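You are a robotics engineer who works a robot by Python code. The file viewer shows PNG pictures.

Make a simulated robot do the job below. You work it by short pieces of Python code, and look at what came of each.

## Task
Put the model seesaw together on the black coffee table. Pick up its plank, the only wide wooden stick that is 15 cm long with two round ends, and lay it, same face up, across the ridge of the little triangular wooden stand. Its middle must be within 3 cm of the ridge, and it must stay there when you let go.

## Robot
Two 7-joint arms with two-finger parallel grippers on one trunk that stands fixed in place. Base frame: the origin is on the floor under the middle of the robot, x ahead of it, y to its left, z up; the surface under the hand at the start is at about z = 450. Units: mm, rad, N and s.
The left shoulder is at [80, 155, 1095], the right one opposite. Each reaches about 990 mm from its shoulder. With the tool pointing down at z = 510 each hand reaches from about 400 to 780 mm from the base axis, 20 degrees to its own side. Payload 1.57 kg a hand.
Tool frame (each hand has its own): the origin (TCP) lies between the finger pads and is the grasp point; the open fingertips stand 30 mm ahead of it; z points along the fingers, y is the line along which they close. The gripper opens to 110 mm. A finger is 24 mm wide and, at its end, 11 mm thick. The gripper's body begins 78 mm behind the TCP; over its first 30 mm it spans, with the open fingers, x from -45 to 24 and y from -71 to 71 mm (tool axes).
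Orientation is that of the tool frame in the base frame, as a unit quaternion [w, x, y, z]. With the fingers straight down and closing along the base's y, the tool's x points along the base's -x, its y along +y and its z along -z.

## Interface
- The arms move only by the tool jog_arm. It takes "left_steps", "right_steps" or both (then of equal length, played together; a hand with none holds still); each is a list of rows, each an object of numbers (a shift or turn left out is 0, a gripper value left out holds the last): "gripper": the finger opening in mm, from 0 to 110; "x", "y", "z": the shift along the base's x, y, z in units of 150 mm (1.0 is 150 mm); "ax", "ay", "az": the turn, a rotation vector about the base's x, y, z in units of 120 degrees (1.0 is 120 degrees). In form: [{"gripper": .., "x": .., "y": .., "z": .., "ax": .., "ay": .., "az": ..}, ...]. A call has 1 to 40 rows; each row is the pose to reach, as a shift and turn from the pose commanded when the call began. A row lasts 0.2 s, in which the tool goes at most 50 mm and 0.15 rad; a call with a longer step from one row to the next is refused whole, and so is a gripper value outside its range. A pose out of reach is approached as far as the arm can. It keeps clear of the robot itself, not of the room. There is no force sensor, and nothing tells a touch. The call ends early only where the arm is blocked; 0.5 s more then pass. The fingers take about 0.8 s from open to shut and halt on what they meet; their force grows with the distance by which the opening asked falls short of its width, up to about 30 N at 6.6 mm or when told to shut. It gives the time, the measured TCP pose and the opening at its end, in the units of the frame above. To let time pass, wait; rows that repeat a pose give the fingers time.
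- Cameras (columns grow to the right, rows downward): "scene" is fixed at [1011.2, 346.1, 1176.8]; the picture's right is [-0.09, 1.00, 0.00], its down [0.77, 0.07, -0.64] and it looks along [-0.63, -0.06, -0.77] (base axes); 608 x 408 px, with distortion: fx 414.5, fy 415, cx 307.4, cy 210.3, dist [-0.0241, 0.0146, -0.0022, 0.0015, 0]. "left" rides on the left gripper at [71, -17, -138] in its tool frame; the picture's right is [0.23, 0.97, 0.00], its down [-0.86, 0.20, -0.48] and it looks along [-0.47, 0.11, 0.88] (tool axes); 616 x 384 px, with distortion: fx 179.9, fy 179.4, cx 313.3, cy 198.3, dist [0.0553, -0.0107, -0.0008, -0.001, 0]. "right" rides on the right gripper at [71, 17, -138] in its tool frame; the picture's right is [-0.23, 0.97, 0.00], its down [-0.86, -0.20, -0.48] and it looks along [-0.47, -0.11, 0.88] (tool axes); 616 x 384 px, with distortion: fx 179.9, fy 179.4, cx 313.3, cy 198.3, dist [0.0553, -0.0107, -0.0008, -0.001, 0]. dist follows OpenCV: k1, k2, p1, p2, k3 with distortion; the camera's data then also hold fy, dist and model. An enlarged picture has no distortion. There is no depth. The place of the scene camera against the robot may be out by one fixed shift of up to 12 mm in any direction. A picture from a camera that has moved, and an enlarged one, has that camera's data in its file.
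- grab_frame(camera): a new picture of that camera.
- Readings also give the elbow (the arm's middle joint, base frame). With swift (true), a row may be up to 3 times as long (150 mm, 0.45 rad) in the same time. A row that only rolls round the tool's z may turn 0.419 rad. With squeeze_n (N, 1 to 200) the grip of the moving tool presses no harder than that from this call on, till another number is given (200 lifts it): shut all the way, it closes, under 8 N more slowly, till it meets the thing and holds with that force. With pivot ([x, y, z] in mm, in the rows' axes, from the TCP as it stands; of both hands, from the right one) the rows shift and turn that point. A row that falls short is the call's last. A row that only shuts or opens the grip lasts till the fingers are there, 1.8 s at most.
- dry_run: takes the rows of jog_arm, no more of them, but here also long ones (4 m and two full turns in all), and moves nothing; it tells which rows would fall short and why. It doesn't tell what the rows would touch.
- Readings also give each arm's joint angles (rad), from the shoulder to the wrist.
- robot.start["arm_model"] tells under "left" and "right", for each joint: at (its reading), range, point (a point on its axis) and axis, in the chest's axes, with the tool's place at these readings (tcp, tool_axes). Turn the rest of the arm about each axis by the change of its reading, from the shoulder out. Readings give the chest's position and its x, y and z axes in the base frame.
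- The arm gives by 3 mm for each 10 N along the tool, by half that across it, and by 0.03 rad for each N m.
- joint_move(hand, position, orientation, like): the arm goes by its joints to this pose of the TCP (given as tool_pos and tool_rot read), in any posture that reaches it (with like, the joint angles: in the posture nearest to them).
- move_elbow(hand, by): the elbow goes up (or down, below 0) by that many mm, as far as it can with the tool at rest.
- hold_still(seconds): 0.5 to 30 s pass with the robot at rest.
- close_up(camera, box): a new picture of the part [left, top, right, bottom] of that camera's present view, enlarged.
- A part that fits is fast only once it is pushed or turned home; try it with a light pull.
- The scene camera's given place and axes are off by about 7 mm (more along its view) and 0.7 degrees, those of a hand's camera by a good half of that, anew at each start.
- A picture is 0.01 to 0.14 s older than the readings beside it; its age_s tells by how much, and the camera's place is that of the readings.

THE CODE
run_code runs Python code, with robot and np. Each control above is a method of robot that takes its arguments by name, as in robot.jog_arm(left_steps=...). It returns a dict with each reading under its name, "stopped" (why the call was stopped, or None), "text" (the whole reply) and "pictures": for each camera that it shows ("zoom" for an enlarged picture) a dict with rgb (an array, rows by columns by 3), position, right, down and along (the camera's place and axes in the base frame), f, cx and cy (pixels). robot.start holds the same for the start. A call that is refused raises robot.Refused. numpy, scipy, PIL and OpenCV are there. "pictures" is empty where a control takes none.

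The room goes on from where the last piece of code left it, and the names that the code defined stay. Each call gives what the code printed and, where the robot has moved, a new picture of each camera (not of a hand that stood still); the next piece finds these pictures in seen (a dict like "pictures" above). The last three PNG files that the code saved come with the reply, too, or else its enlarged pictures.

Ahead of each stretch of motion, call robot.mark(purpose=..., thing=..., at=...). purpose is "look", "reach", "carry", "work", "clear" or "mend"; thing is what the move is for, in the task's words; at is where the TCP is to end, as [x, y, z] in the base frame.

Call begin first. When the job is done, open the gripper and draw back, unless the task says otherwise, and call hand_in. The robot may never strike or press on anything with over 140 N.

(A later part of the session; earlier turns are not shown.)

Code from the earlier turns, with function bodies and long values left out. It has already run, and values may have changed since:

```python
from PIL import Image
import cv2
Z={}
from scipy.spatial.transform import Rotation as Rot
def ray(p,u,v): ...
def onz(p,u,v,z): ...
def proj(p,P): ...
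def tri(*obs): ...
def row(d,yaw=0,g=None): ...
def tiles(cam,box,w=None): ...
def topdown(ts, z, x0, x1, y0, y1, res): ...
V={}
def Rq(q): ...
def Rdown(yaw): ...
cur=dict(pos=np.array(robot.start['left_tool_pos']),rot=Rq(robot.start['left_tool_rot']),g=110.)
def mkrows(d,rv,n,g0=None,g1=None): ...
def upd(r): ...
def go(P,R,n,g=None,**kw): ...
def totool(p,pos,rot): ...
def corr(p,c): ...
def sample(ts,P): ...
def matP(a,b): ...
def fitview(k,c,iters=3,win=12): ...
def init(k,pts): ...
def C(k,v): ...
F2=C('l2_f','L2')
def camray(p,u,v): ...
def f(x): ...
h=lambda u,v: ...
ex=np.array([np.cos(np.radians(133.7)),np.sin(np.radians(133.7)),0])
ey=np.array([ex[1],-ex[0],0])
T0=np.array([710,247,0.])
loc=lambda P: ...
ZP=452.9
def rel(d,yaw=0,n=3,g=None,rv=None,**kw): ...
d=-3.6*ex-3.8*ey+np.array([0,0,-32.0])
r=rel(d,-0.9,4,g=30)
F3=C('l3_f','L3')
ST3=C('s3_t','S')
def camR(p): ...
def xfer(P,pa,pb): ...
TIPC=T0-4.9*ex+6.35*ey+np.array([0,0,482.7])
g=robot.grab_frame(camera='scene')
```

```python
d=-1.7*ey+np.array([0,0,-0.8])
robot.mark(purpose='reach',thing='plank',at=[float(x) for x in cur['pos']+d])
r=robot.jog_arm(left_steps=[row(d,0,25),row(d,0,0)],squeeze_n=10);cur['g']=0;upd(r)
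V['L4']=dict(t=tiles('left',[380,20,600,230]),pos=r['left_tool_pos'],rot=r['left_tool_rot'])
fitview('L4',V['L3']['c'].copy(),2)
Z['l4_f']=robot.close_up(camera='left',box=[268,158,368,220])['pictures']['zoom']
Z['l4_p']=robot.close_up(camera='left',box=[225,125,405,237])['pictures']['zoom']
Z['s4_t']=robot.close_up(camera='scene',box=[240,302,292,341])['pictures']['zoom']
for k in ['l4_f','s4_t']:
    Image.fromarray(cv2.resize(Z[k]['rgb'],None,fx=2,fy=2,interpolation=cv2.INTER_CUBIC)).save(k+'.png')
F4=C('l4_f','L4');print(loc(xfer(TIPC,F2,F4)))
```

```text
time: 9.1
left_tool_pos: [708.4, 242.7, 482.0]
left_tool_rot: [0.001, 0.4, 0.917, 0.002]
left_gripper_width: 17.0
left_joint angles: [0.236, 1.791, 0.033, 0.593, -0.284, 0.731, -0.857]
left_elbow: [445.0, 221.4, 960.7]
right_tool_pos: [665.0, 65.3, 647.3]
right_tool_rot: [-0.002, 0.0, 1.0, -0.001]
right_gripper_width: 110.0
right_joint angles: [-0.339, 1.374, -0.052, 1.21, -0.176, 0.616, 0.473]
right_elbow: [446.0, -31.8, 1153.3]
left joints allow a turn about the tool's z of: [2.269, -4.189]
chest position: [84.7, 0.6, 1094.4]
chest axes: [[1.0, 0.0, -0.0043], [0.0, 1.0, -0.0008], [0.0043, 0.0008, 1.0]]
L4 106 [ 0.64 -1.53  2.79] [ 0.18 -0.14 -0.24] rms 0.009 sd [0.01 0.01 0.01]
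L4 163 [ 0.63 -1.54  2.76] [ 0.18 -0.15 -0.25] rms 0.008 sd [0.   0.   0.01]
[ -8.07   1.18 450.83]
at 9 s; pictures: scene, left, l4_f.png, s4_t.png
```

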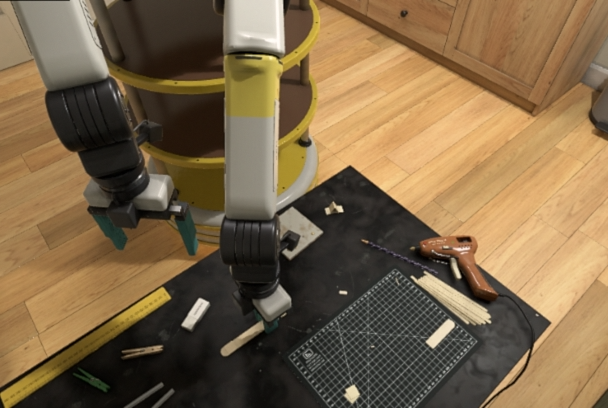

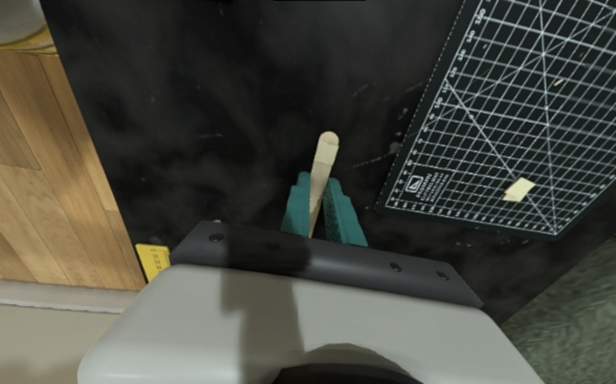

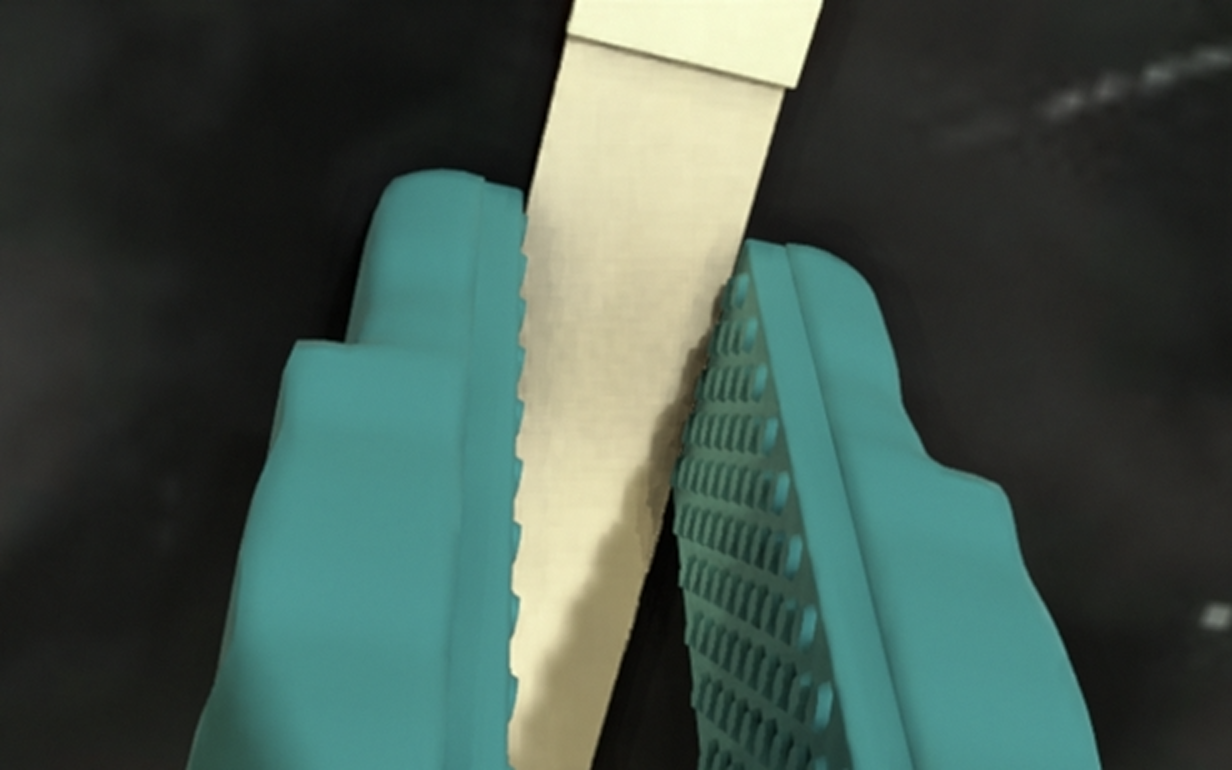

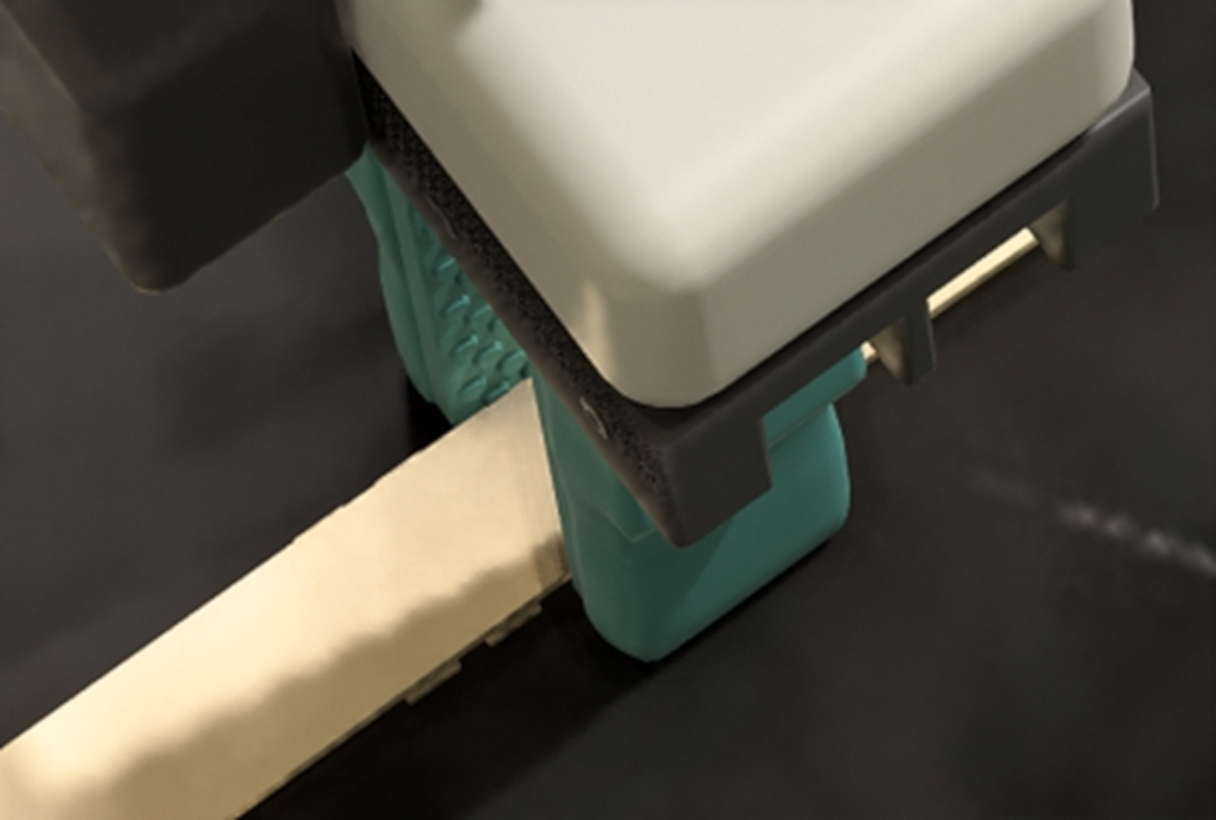

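```python
ST4=C('s4_t','S')
print('edges',[loc(onz(F4,*h(*q),ZP)) for q in [(567,40),(530,195),(784,90),(592,769)]])
print('strips S',[loc(onz(ST4,*h(*q),451.3)) for q in [(540,606),(487,640),(459,664),(407,698)]])
robot.mark(purpose='carry',thing='plank',at=[688,252,525])
rows=[row([0,0,6]),row([-2,1,20]),row([-9,4,34],-0.8),row([-20,9,43],-2)]
r=robot.jog_arm(left_steps=rows);upd(r)
V['L5']=dict(t=tiles('left',[380,20,600,230]),pos=r['left_tool_pos'],rot=r['left_tool_rot'])
fitview('L5',V['L3']['c'].copy(),2)
Z['l5_f']=robot.close_up(camera='left',box=[268,158,368,220])['pictures']['zoom']
Z['l5_p']=robot.close_up(camera='left',box=[225,125,405,237])['pictures']['zoom']
Z['s5_p']=robot.close_up(camera='scene',box=[205,265,315,350])['pictures']['zoom']
Image.fromarray(np.hstack([Z['l4_p']['rgb'],Z['l5_p']['rgb']])).save('cmp.png')
Image.fromarray(cv2.resize(Z['s5_p']['rgb'],None,fx=2,fy=2,interpolation=cv2.INTER_CUBIC)).save('s5.png')
Image.fromarray(cv2.resize(Z['l5_f']['rgb'],None,fx=2,fy=2,interpolation=cv2.INTER_CUBIC)).save('l5.png')
```

```text
edges [array([ 17.12,  -7.32, 452.9 ]), array([  4.1 ,  -7.54, 452.9 ]), array([ 16.73,  10.1 , 452.9 ]), array([-49.59,   9.44, 452.9 ])]
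strips S [array([-23.32,   9.95, 451.3 ]), array([-28.78,   9.56, 451.3 ]), array([-31.97,   9.81, 451.3 ]), array([-37.32,   9.47, 451.3 ])]
time: 11.1
left_tool_pos: [691.4, 250.6, 525.3]
left_tool_rot: [0.002, 0.414, 0.91, 0.003]
left_gripper_width: 17.0
left_joint angles: [0.241, 1.578, 0.01, 0.955, -0.305, 0.581, -0.843]
left_elbow: [460.2, 242.1, 1037.5]
right_tool_pos: [665.0, 65.3, 647.2]
right_tool_rot: [-0.002, 0.0, 1.0, -0.001]
right_gripper_width: 110.0
right_joint angles: [-0.339, 1.374, -0.052, 1.21, -0.176, 0.616, 0.473]
right_elbow: [446.0, -31.8, 1153.3]
left joints allow a turn about the tool's z of: [2.443, -4.538]
chest position: [84.7, 0.7, 1094.4]
chest axes: [[1.0, 0.0, -0.0044], [0.0, 1.0, -0.0009], [0.0044, 0.0009, 1.0]]
L5 191 [ 0.78 -0.11  1.89] [ 0.11 -0.24 -0.23] rms 0.011 sd [0.01 0.01 0.01]
L5 237 [ 0.79 -0.12  1.9 ] [ 0.11 -0.23 -0.23] rms 0.01 sd [0.   0.   0.01]
at 11 s; pictures: scene, left, cmp.png, s5.png, l5.png
```

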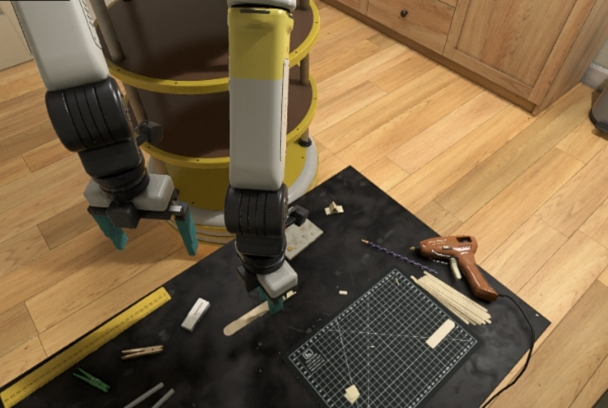

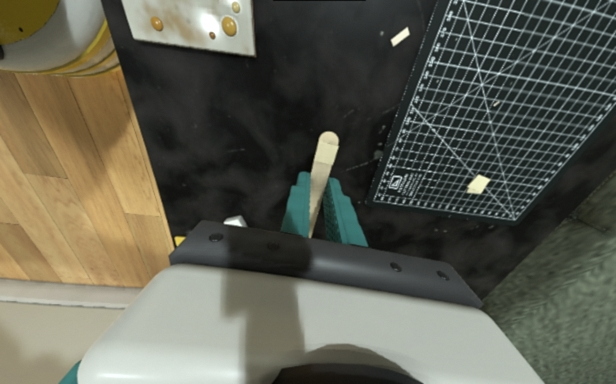

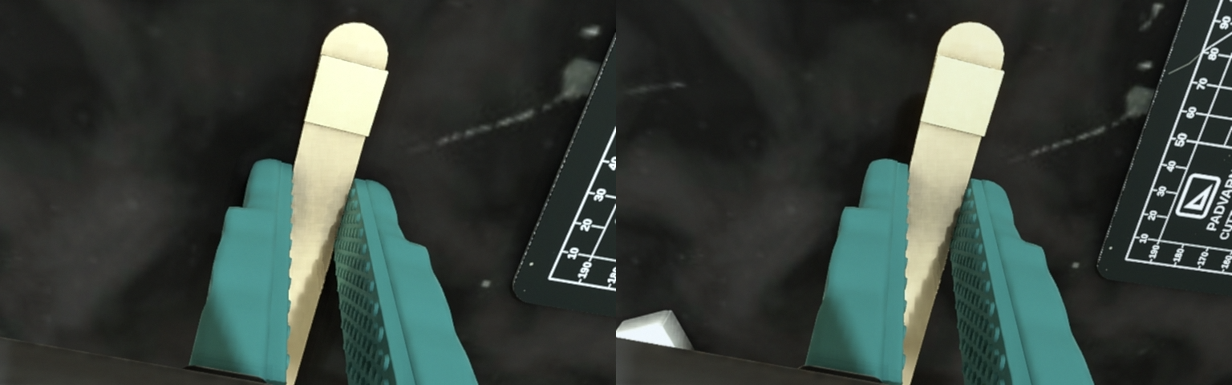

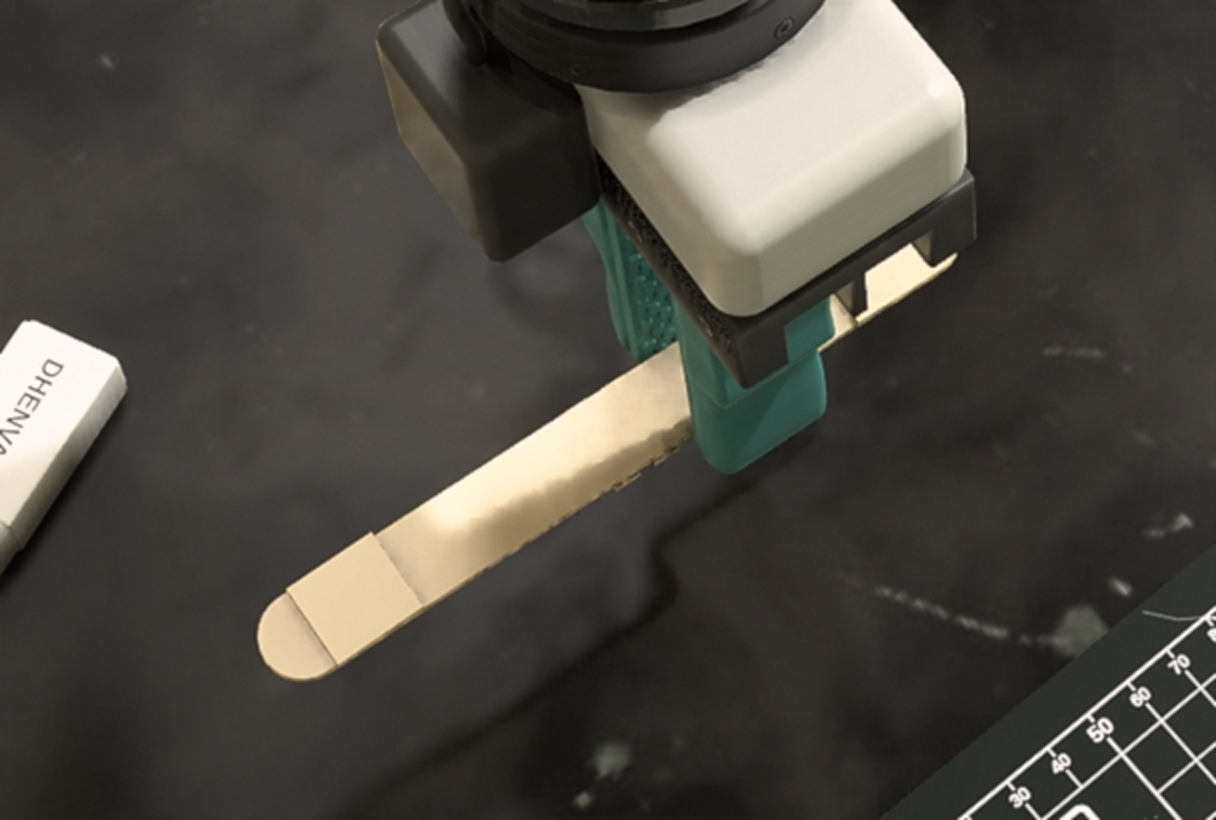

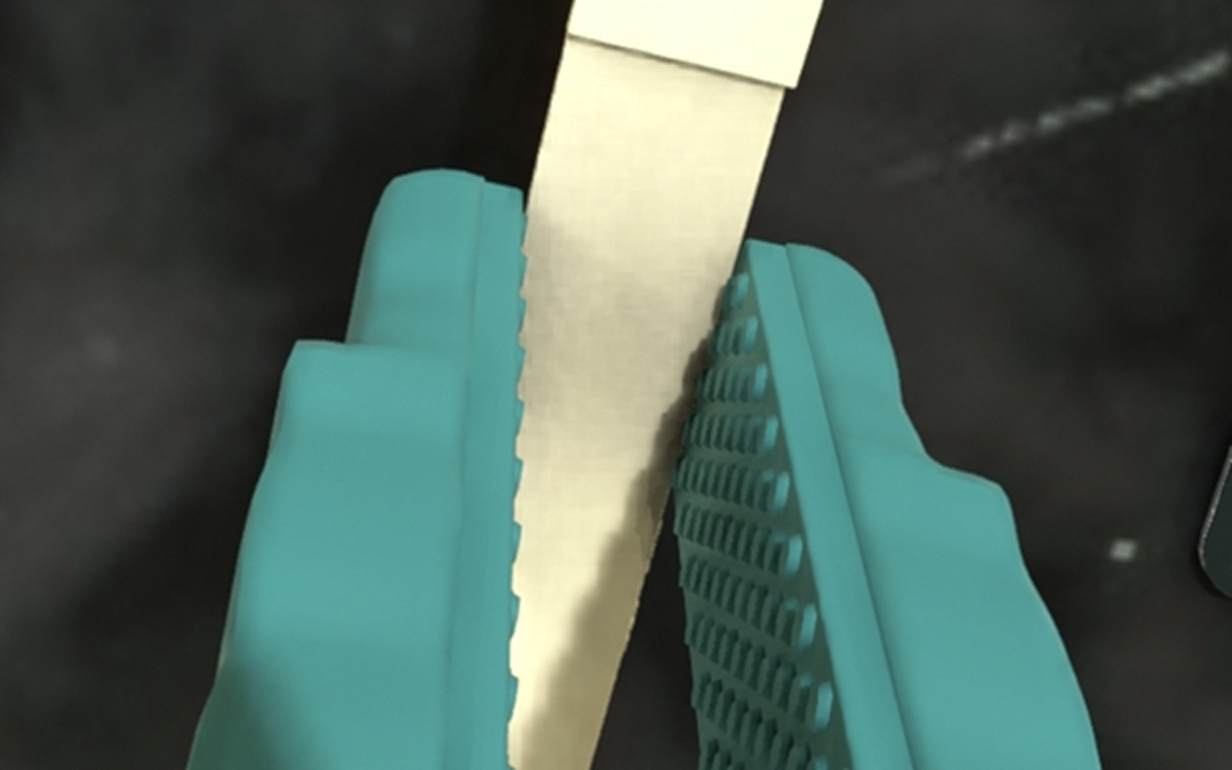

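```python
F5=C('l5_f','L5')
G4=T0-30.3*ex+0.9*ey+np.array([0,0,451.3])
ax4=np.array([np.cos(np.radians(133.07)),np.sin(np.radians(133.07)),0]);ay4=np.array([ax4[1],-ax4[0],0])
TCPW=TIPC+np.array([0,0,30.])
RID=np.array([435.2,355.5,470.8]);RA=106.2
ux=np.array([np.cos(np.radians(RA)),np.sin(np.radians(RA)),0]);uy=np.array([ux[1],-ux[0],0])
def state(F):
    G=xfer(G4,F4,F);a=xfer(G4+ax4,F4,F)-G;b=xfer(G4+ay4,F4,F)-G
    print('groove',G,'rel ridge (along plank, along ridge, up)',np.array([(G-RID)@ux,(G-RID)@uy,G[2]-RID[2]]),'yaw',np.degrees(np.arctan2(a[1],a[0])).round(2),'pitch',np.degrees(a[2]).round(2),'roll',np.degrees(b[2]).round(2))
    return G,a,b,xfer(TCPW,F2,F)
G,a,b,Tw=state(F5)
dyaw=RA-np.degrees(np.arctan2(a[1],a[0]))
Tt=RID+np.array([0,0,12])+Rot.from_euler('z',dyaw,degrees=True).apply(Tw-G)
d=Tt-Tw;print(Tw,cur['pos'],d,dyaw)
n=9;rows=[]
for i in range(1,n+1):
    t=i/n;s=0.7*(t*t*(3-2*t))+0.3*t
    rows.append(row([d[0]*s,d[1]*s,d[2]*s+14*np.sin(np.pi*t)],dyaw*s))
print(robot.dry_run(left_steps=rows)['text'])
robot.mark(purpose='carry',thing='plank',at=[float(x) for x in cur['pos']+d])
r=robot.jog_arm(left_steps=rows);upd(r)
V['L6']=dict(t=tiles('left',[380,0,616,260]),pos=r['left_tool_pos'],rot=r['left_tool_rot'])
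Z['l6_f']=robot.close_up(camera='left',box=[268,158,368,240])['pictures']['zoom']
Z['s6_p']=robot.close_up(camera='scene',box=[304,180,364,220])['pictures']['zoom']
Image.fromarray(cv2.resize(Z['s6_p']['rgb'],None,fx=2,fy=2,interpolation=cv2.INTER_CUBIC)).save('s6.png')
Image.fromarray(cv2.resize(Z['l6_f']['rgb'],None,fx=2,fy=2,interpolation=cv2.INTER_CUBIC)).save('l6.png')
img=fitview('L6',np.array([3.5,0.,1.5,0.003,-0.004,-0.004]),3,win=17)
Image.fromarray(img[::-1]).save('m.png')
F6=C('l6_f','L6');G,a,b,Tw=state(F6)
```

```text
groove [712.58 234.81 495.35] rel ridge (along plank, along ridge, up) [-193.29  232.69   24.55] yaw 131.27 pitch -0.14 roll 0.17
[697.93 251.54 524.83] [691.4 250.6 525.3] [-268.91  125.32  -12.55] -25.069705695357825
every row is in reach
time: 13.4
left_tool_pos: [420.0, 376.4, 512.5]
left_tool_rot: [0.003, 0.602, 0.799, -0.001]
left_gripper_width: 17.0
left_joint angles: [0.497, 1.363, -0.206, 1.787, -0.644, -0.115, -1.182]
left_elbow: [420.2, 351.2, 1107.8]
right_tool_pos: [665.0, 65.3, 647.2]
right_tool_rot: [-0.002, 0.0, 1.0, -0.001]
right_gripper_width: 110.0
right_joint angles: [-0.339, 1.375, -0.052, 1.206, -0.175, 0.618, 0.473]
right_elbow: [451.1, -32.7, 1153.8]
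left joints allow a turn about the tool's z of: [3.142, -6.283]
chest position: [84.2, 1.1, 1094.5]
chest axes: [[1.0, 0.0, -0.0039], [0.0, 1.0, -0.0013], [0.0039, 0.0013, 1.0]]
L6 276 [1.44 2.92 0.73] [ 0.01 -0.27 -0.26] rms 0.017 sd [0.01 0.01 0.01]
L6 276 [1.44 2.92 0.73] [ 0.01 -0.27 -0.26] rms 0.016 sd [0.01 0.01 0.01]
L6 276 [1.44 2.92 0.73] [ 0.01 -0.27 -0.26] rms 0.016 sd [0.01 0.01 0.01]
groove [433.9  355.69 483.38] rel ridge (along plank, along ridge, up) [ 0.54 -1.2  12.58] yaw 106.13 pitch -0.25 roll -0.05
at 13 s; pictures: scene, left, s6.png, l6.png, m.png
```

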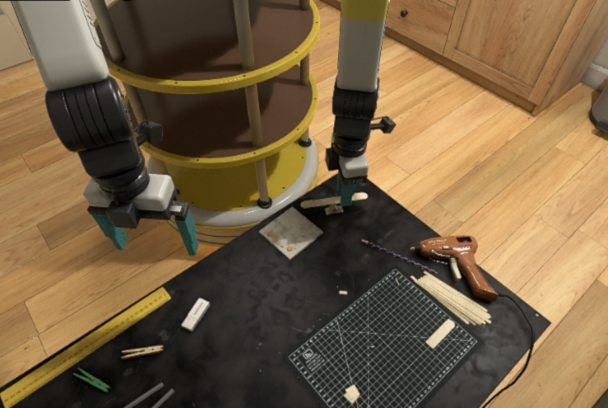

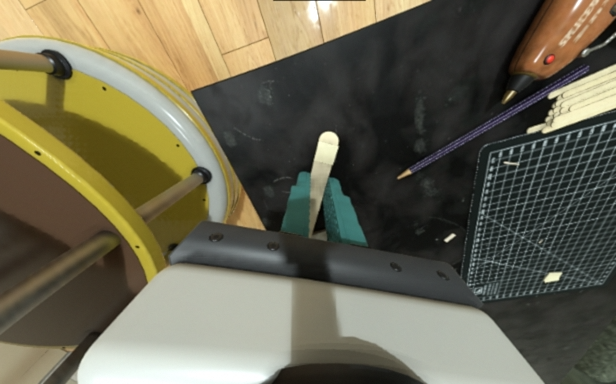

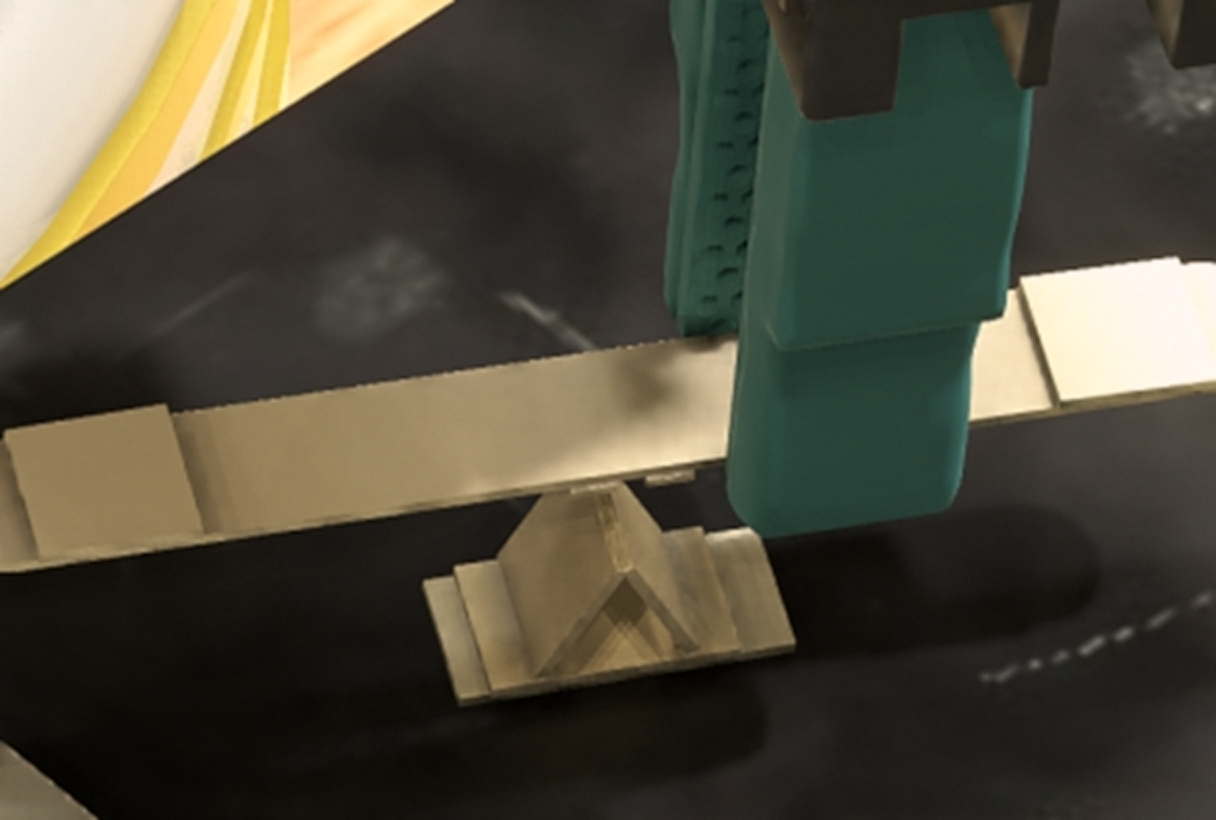

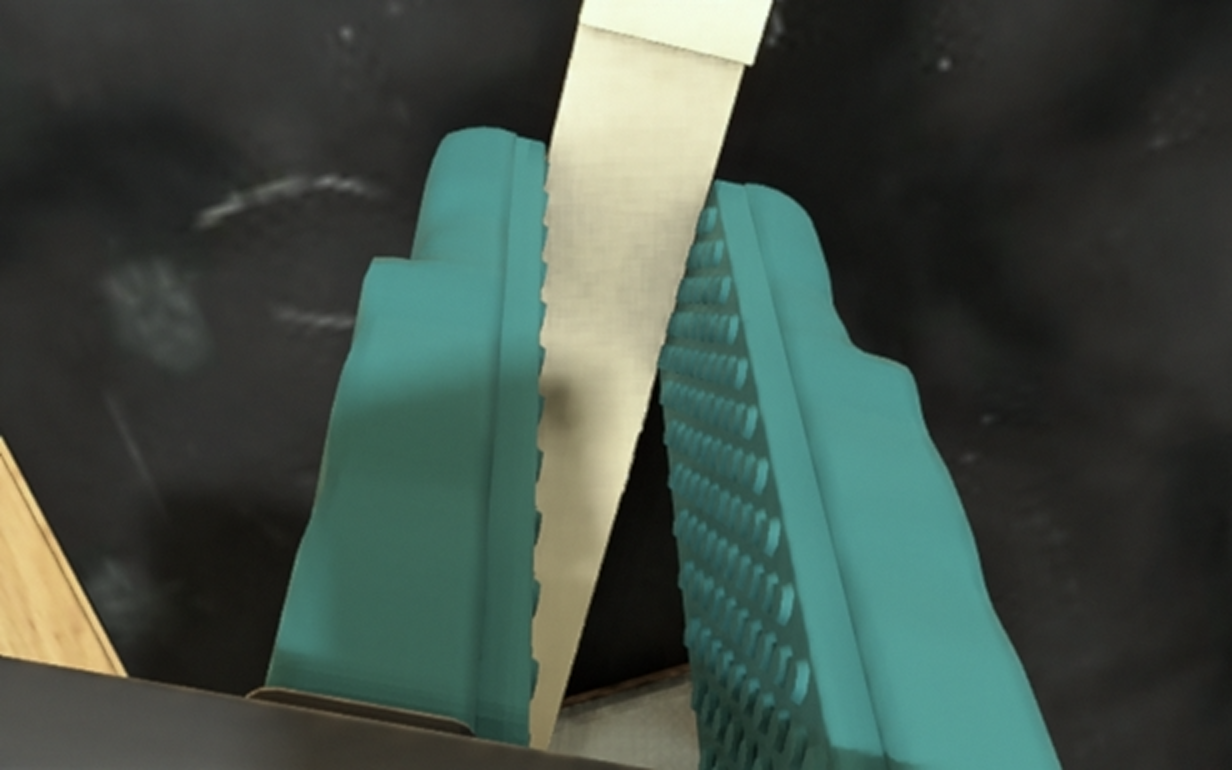

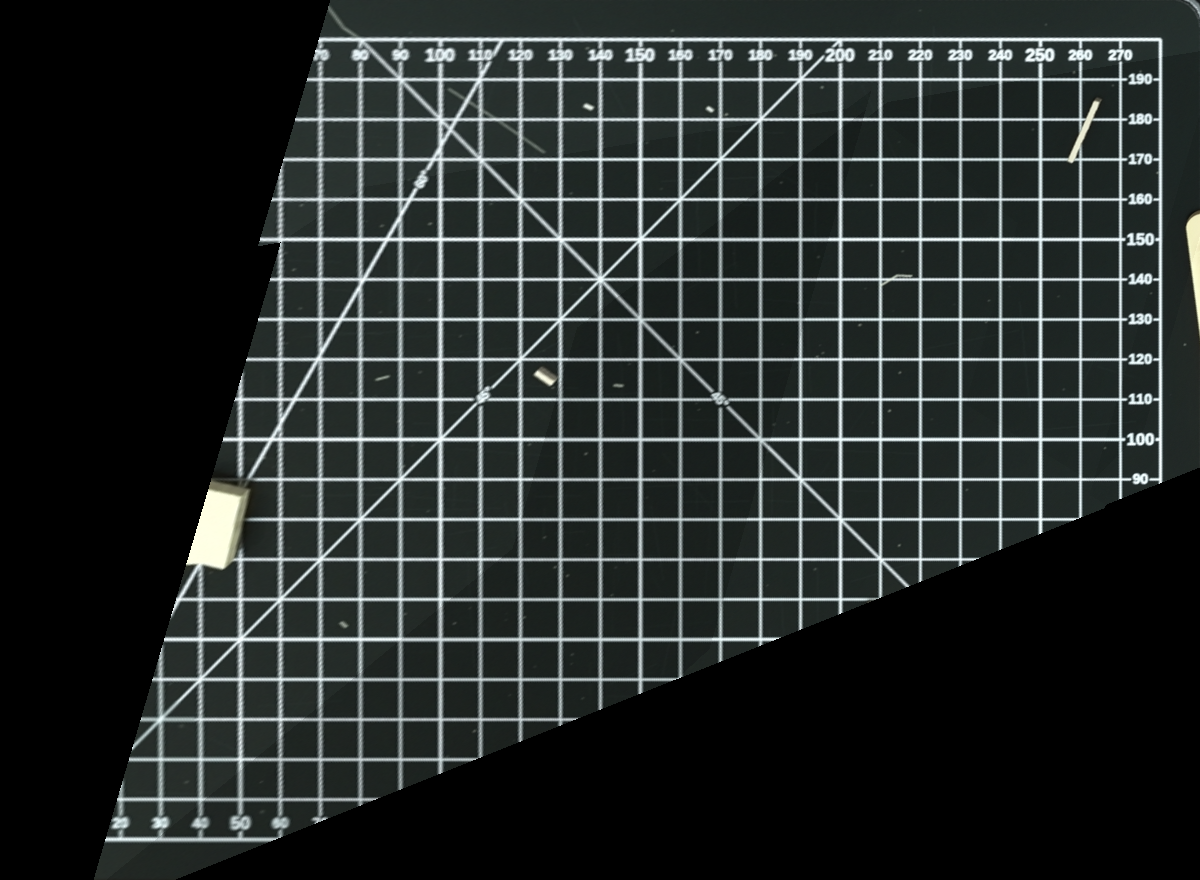

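```python
S6=C('s6_p','S')
rl=lambda P:np.array([(P-RID)@ux,(P-RID)@uy,P[2]-RID[2]])
print('strip ends',[rl(onz(S6,*h(*q),G[2])) for q in [(570,488),(620,483),(645,480),(694,474)]])
print('ridge near',rl(onz(S6,*h(627,570),470.8)))
d=-0.5*ux+1.2*uy+np.array([0,0,-9.6])
robot.mark(purpose='carry',thing='plank',at=[float(x) for x in cur['pos']+d])
r=rel(d,0,3)
def look(k,c0):
    V[k]=dict(t=tiles('left',[460,120,616,260]))
    fitview(k,c0.copy(),2,win=17)
    Z[k]=robot.close_up(camera='left',box=[268,158,368,240])['pictures']['zoom']
    Z[k+'s']=robot.close_up(camera='scene',box=[314,190,354,217])['pictures']['zoom']
    Image.fromarray(cv2.resize(Z[k+'s']['rgb'],None,fx=2,fy=2,interpolation=cv2.INTER_CUBIC)).save('s.png')
    return state(C(k,k))
G,a,b,Tw=look('L7',V['L6']['c'])
```

```text
strip ends [array([-6.04,  6.88, 12.58]), array([-0.52,  7.27, 12.58]), array([ 2.26,  7.4 , 12.58]), array([ 7.72,  7.64, 12.58])]
ridge near [ 0.4   9.52 -0.  ]
time: 14.3
left_tool_pos: [421.4, 376.0, 502.7]
left_tool_rot: [0.002, 0.602, 0.799, -0.001]
left_gripper_width: 17.0
left_joint angles: [0.503, 1.389, -0.199, 1.756, -0.644, -0.106, -1.178]
left_elbow: [420.5, 353.0, 1095.0]
right_tool_pos: [665.0, 65.4, 647.2]
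right_tool_rot: [-0.002, 0.0, 1.0, -0.001]
right_gripper_width: 110.0
right_joint angles: [-0.339, 1.375, -0.052, 1.208, -0.175, 0.616, 0.473]
right_elbow: [451.1, -32.7, 1153.8]
left joints allow a turn about the tool's z of: [3.142, -6.283]
chest position: [83.7, 2.0, 1094.6]
chest axes: [[1.0, 0.0, -0.0039], [0.0, 1.0, -0.0013], [0.0039, 0.0013, 1.0]]
L7 286 [1.84 1.86 1.92] [ 0.08 -0.21 -0.2 ] rms 0.015 sd [0.01 0.01 0.01]
L7 289 [1.83 1.86 1.92] [ 0.08 -0.21 -0.2 ] rms 0.014 sd [0.   0.01 0.01]
groove [436.04 355.35 472.99] rel ridge (along plank, along ridge, up) [-0.38  0.76  2.19] yaw 106.16 pitch -0.22 roll -0.14
at 14 s; pictures: scene, left, s.png
```

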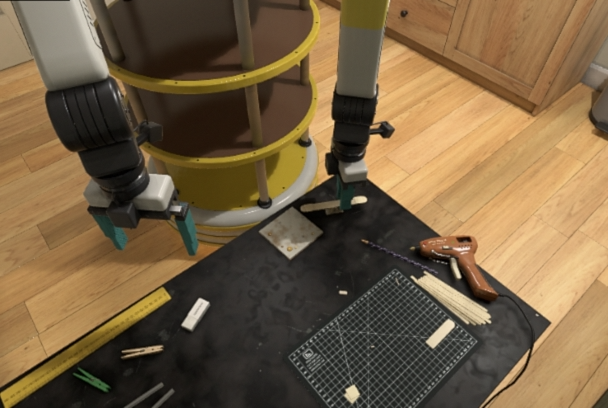

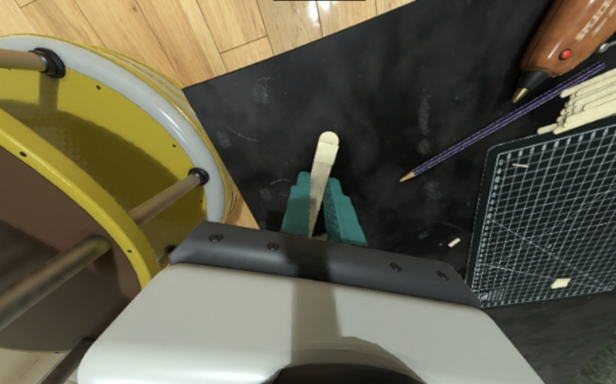

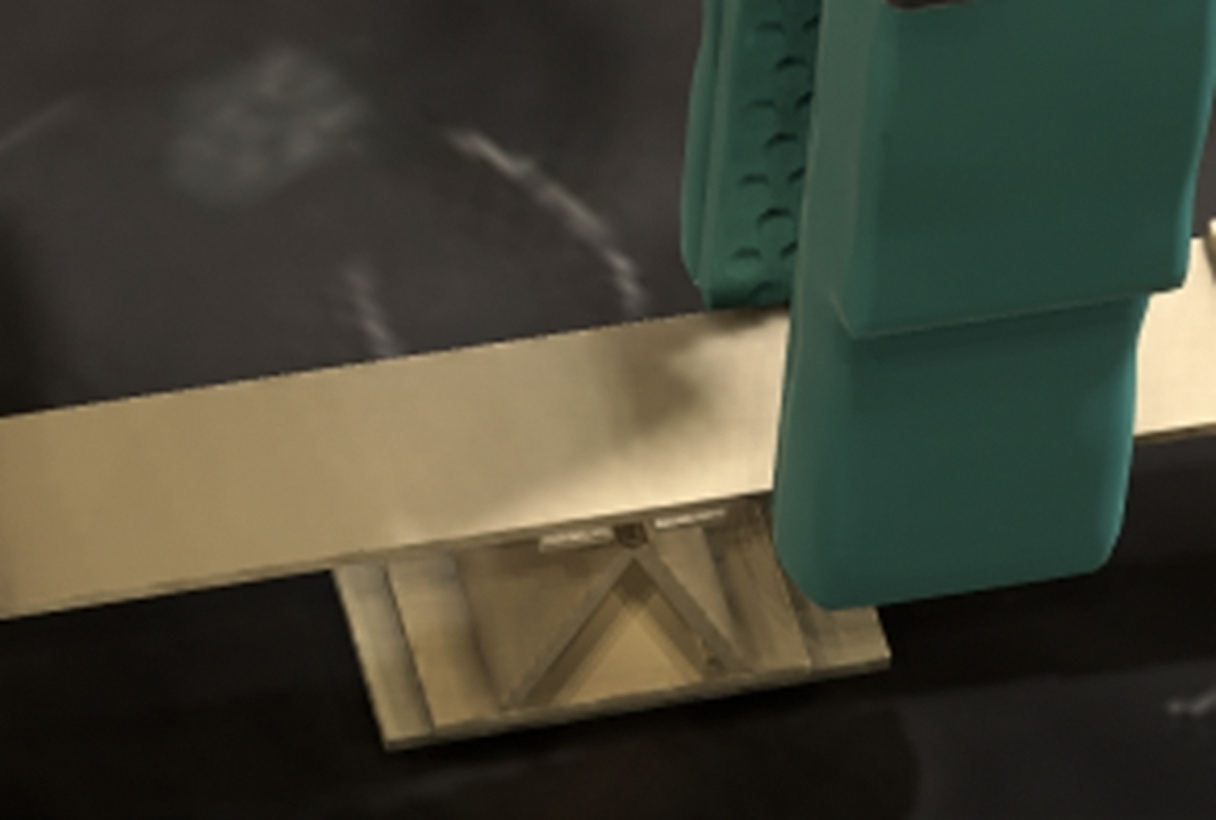

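```python
d=0.25*ux-0.3*uy+np.array([0,0,-1.8])
robot.mark(purpose='carry',thing='plank',at=[float(x) for x in cur['pos']+d])
r=rel(d,0,2)
G,a,b,Tw=look('L8',V['L7']['c'])
Image.fromarray(np.hstack([Z['L7']['rgb'],Z['L8']['rgb']])).save('cmp.png')
```

```text
time: 15.0
left_tool_pos: [422.3, 375.0, 501.3]
left_tool_rot: [0.002, 0.602, 0.799, -0.001]
left_gripper_width: 17.0
left_joint angles: [0.501, 1.395, -0.201, 1.751, -0.644, -0.106, -1.178]
left_elbow: [422.9, 352.9, 1094.2]
right_tool_pos: [665.0, 65.4, 647.3]
right_tool_rot: [-0.002, 0.0, 1.0, -0.001]
right_gripper_width: 110.0
right_joint angles: [-0.339, 1.375, -0.052, 1.206, -0.175, 0.616, 0.473]
right_elbow: [451.1, -32.7, 1153.8]
left joints allow a turn about the tool's z of: [3.142, -6.283]
chest position: [83.7, 1.9, 1094.6]
chest axes: [[1.0, 0.0, -0.0039], [0.0, 1.0, -0.0013], [0.0039, 0.0013, 1.0]]
L8 284 [0.99 2.15 1.24] [-0.01 -0.3  -0.27] rms 0.014 sd [0.01 0.01 0.01]
L8 285 [0.98 2.15 1.24] [-0.01 -0.3  -0.27] rms 0.013 sd [0.   0.01 0.01]
groove [436.48 355.43 471.09] rel ridge (along plank, along ridge, up) [-0.42  1.21  0.29] yaw 106.16 pitch -0.2 roll -0.07
at 15 s; pictures: scene, s.png, cmp.png
```

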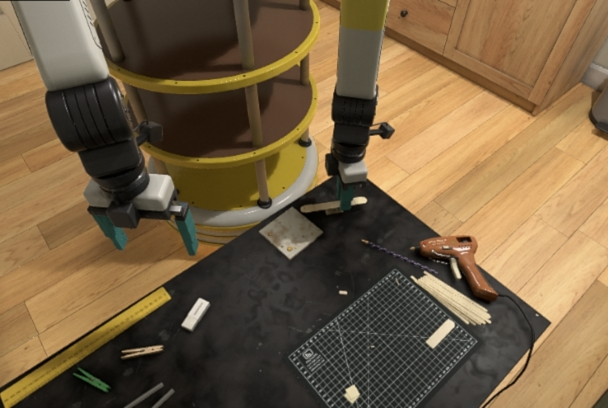

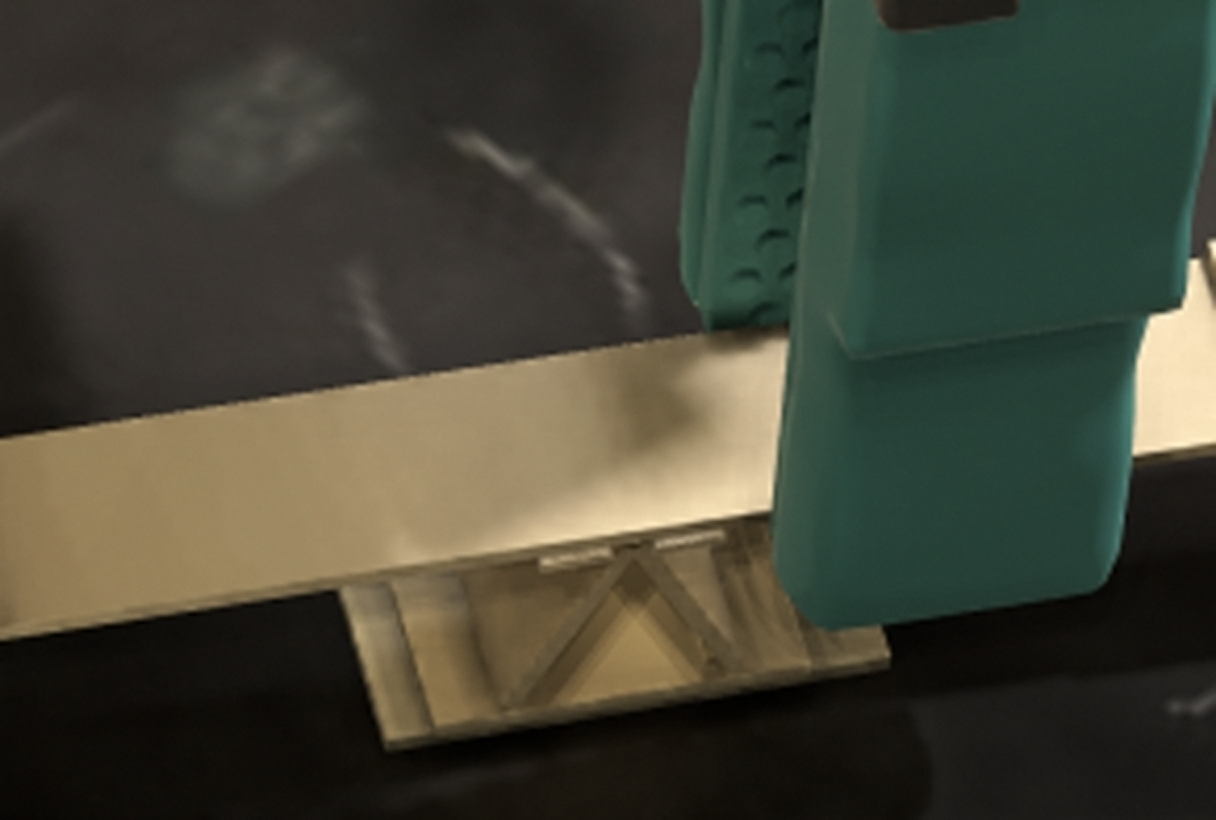

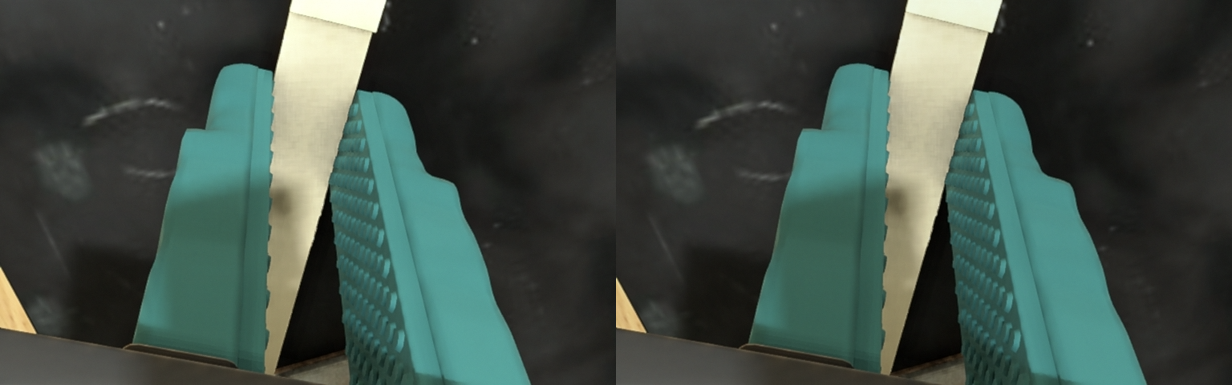

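```python
robot.mark(purpose='clear',thing='plank',at=[float(x) for x in cur['pos']])
r=robot.jog_arm(left_steps=[{'gripper':24},{'gripper':44}]);cur['g']=44;upd(r)
Z['s9']=robot.close_up(camera='scene',box=[294,178,378,234])['pictures']['zoom']
Z['l9']=robot.close_up(camera='left',box=[225,125,405,245])['pictures']['zoom']
Image.fromarray(cv2.resize(Z['s9']['rgb'],None,fx=2,fy=2,interpolation=cv2.INTER_CUBIC)).save('s.png')
Image.fromarray(Z['l9']['rgb']).save('l.png')
```

```text
time: 16.0
left_tool_pos: [422.7, 376.5, 500.7]
left_tool_rot: [0.005, 0.601, 0.799, 0.001]
left_gripper_width: 44.2
left_joint angles: [0.501, 1.395, -0.204, 1.756, -0.642, -0.12, -1.178]
left_elbow: [422.9, 352.9, 1094.2]
right_tool_pos: [664.9, 65.4, 647.2]
right_tool_rot: [-0.002, 0.0, 1.0, -0.001]
right_gripper_width: 110.0
right_joint angles: [-0.339, 1.375, -0.052, 1.206, -0.175, 0.616, 0.473]
right_elbow: [451.1, -32.7, 1153.8]
left joints allow a turn about the tool's z of: [3.142, -6.283]
chest position: [83.7, 1.9, 1094.6]
chest axes: [[1.0, 0.0, -0.0039], [0.0, 1.0, -0.0013], [0.0039, 0.0013, 1.0]]
at 16 s; pictures: scene, left, s.png, l.png
```

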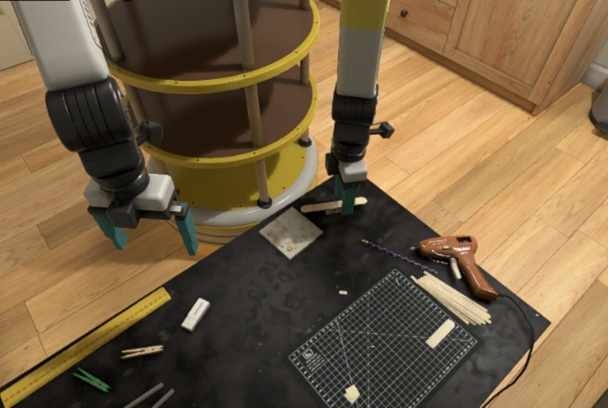

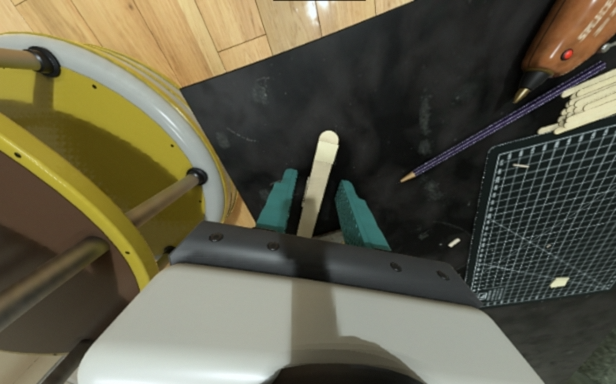

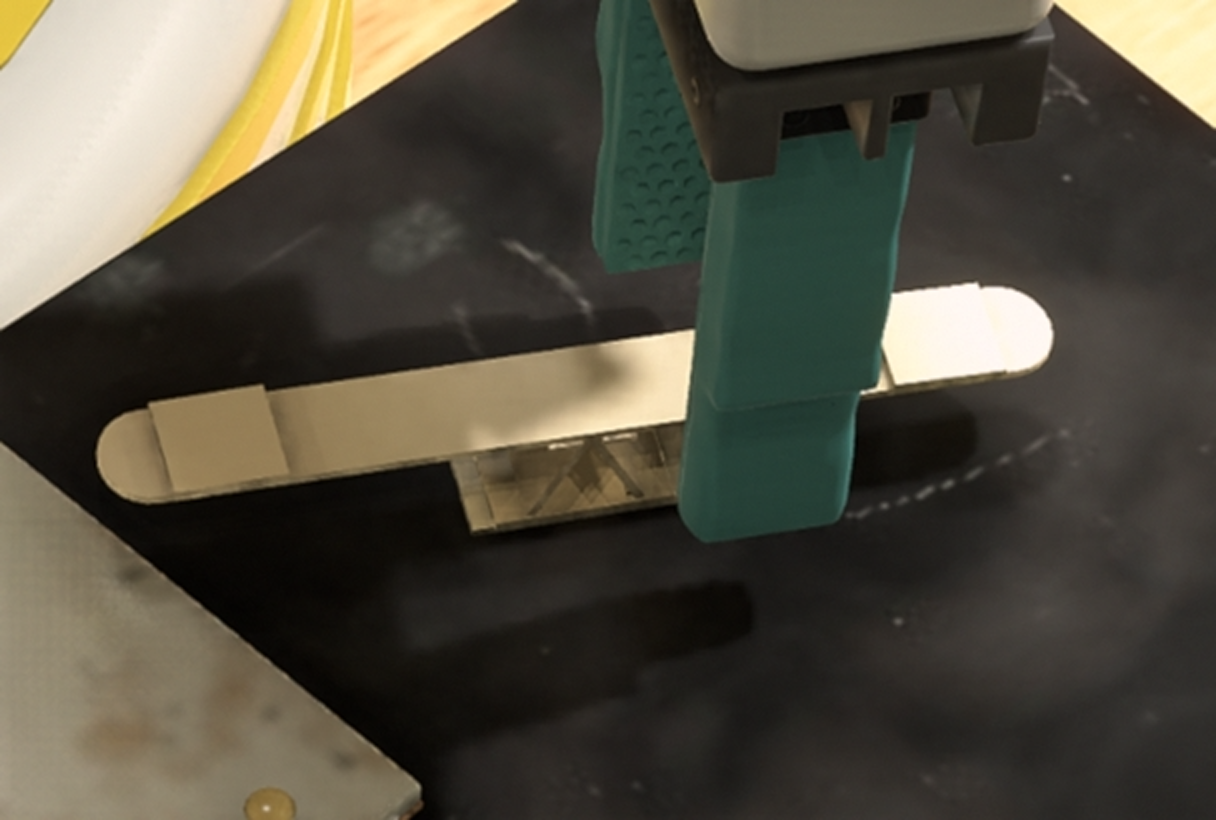

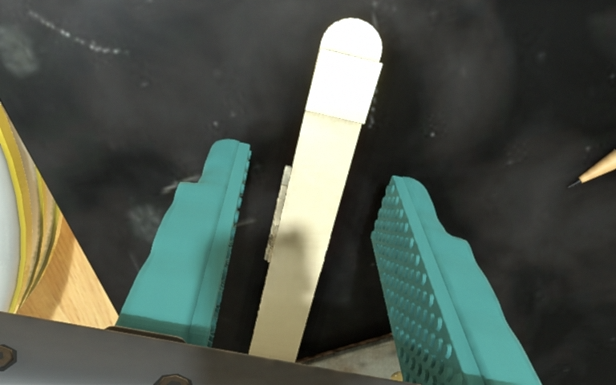

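```python
robot.mark(purpose='clear',thing='plank',at=[float(x) for x in cur['pos']+np.array([0,45,150])])
rows=[row([0,0,12],0,50),row([0,2,42],0,62),row([0,14,84],0,78),row([0,32,124],0,92),row([0,45,150],0,100)]
r=robot.jog_arm(left_steps=rows);cur['g']=100;upd(r)
Z['s10']=robot.close_up(camera='scene',box=[294,178,378,234])['pictures']['zoom']
r=robot.hold_still(seconds=2)
Z['s11']=robot.close_up(camera='scene',box=[294,178,378,234])['pictures']['zoom']
Z['l11']=robot.close_up(camera='left',box=[250,140,390,240])['pictures']['zoom']
Image.fromarray(np.vstack([Z['s10']['rgb'],Z['s11']['rgb']])).save('s.png')
Image.fromarray(Z['l11']['rgb']).save('l.png')
print(np.abs(Z['s10']['rgb'].astype(int)-Z['s11']['rgb']).mean())
```

```text
time: 17.5
left_tool_pos: [424.5, 424.3, 651.4]
left_tool_rot: [0.003, 0.601, 0.799, 0.002]
left_gripper_width: 100.3
left_joint angles: [0.665, 0.995, -0.065, 1.969, -0.75, 0.093, -1.244]
left_elbow: [354.0, 398.6, 1239.1]
right_tool_pos: [665.1, 65.3, 647.2]
right_tool_rot: [-0.002, 0.0, 1.0, -0.001]
right_gripper_width: 110.0
right_joint angles: [-0.339, 1.375, -0.052, 1.204, -0.175, 0.618, 0.471]
right_elbow: [450.8, -35.1, 1149.4]
left joints allow a turn about the tool's z of: [2.269, -6.109]
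chest position: [83.5, 2.1, 1094.6]
chest axes: [[1.0, -0.0002, -0.0037], [0.0002, 1.0, -0.0015], [0.0037, 0.0015, 1.0]]
0.8921908429610612
at 19 s; pictures: scene, left, s.png, l.png
```

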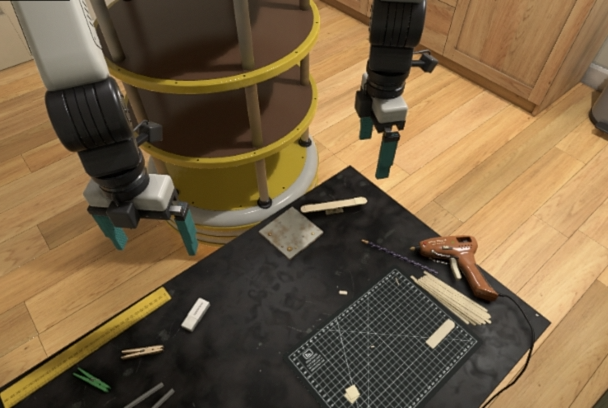

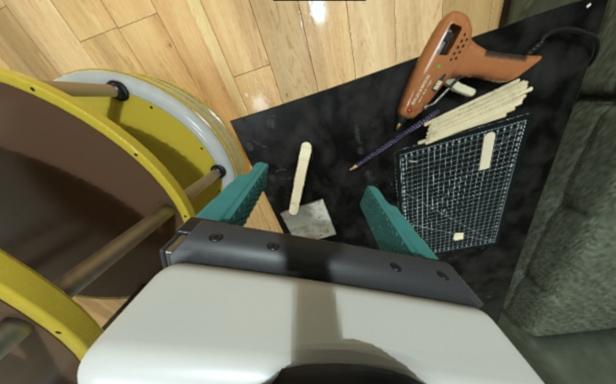

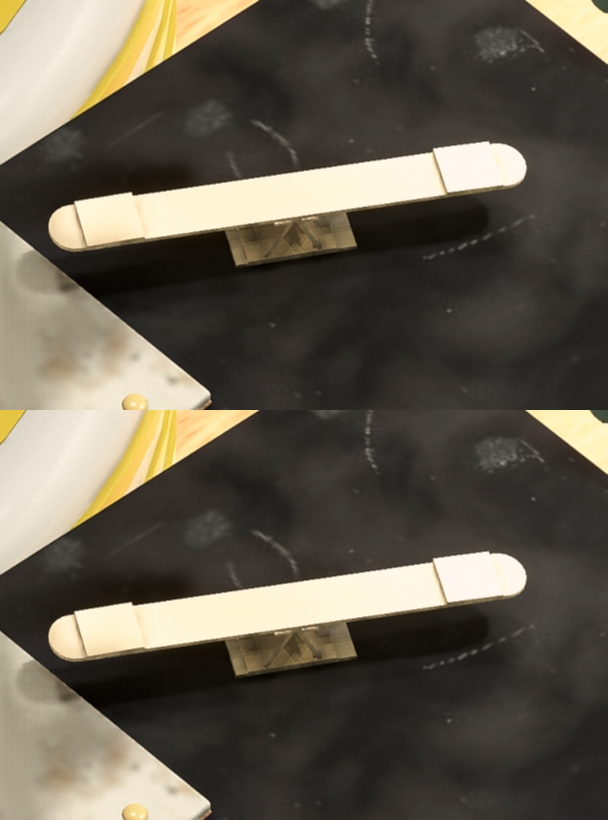

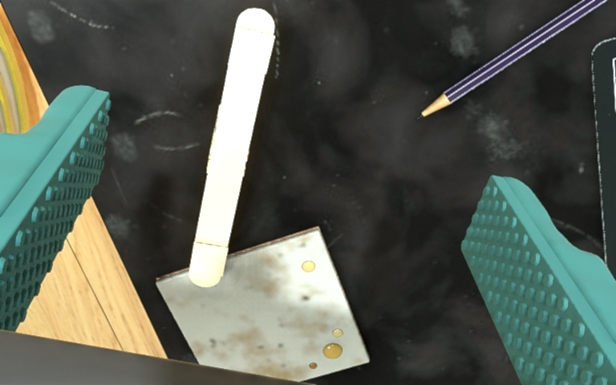

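```python
S11=C('s11','S')
e1=onz(S11,49,230,472.5);e2=onz(S11,526,165,472.5)
print(rl(e1),rl(e2),'length',np.linalg.norm(e1-e2),'middle rel ridge',rl((e1+e2)/2))
print('stand corner now',onz(S11,236,264,451.3),'before [448.72 340.88]')
```

```text
[-75.42   0.03   1.7 ] [75.54  4.04  1.7 ] length 151.01438435265385 middle rel ridge [0.06 2.04 1.7 ]
stand corner now [448.05 340.88 451.3 ] before [448.72 340.88]
at 19 s; pictures: none, as the robot has not moved
```

Request:
hand_in()

```text
Handed in.
```

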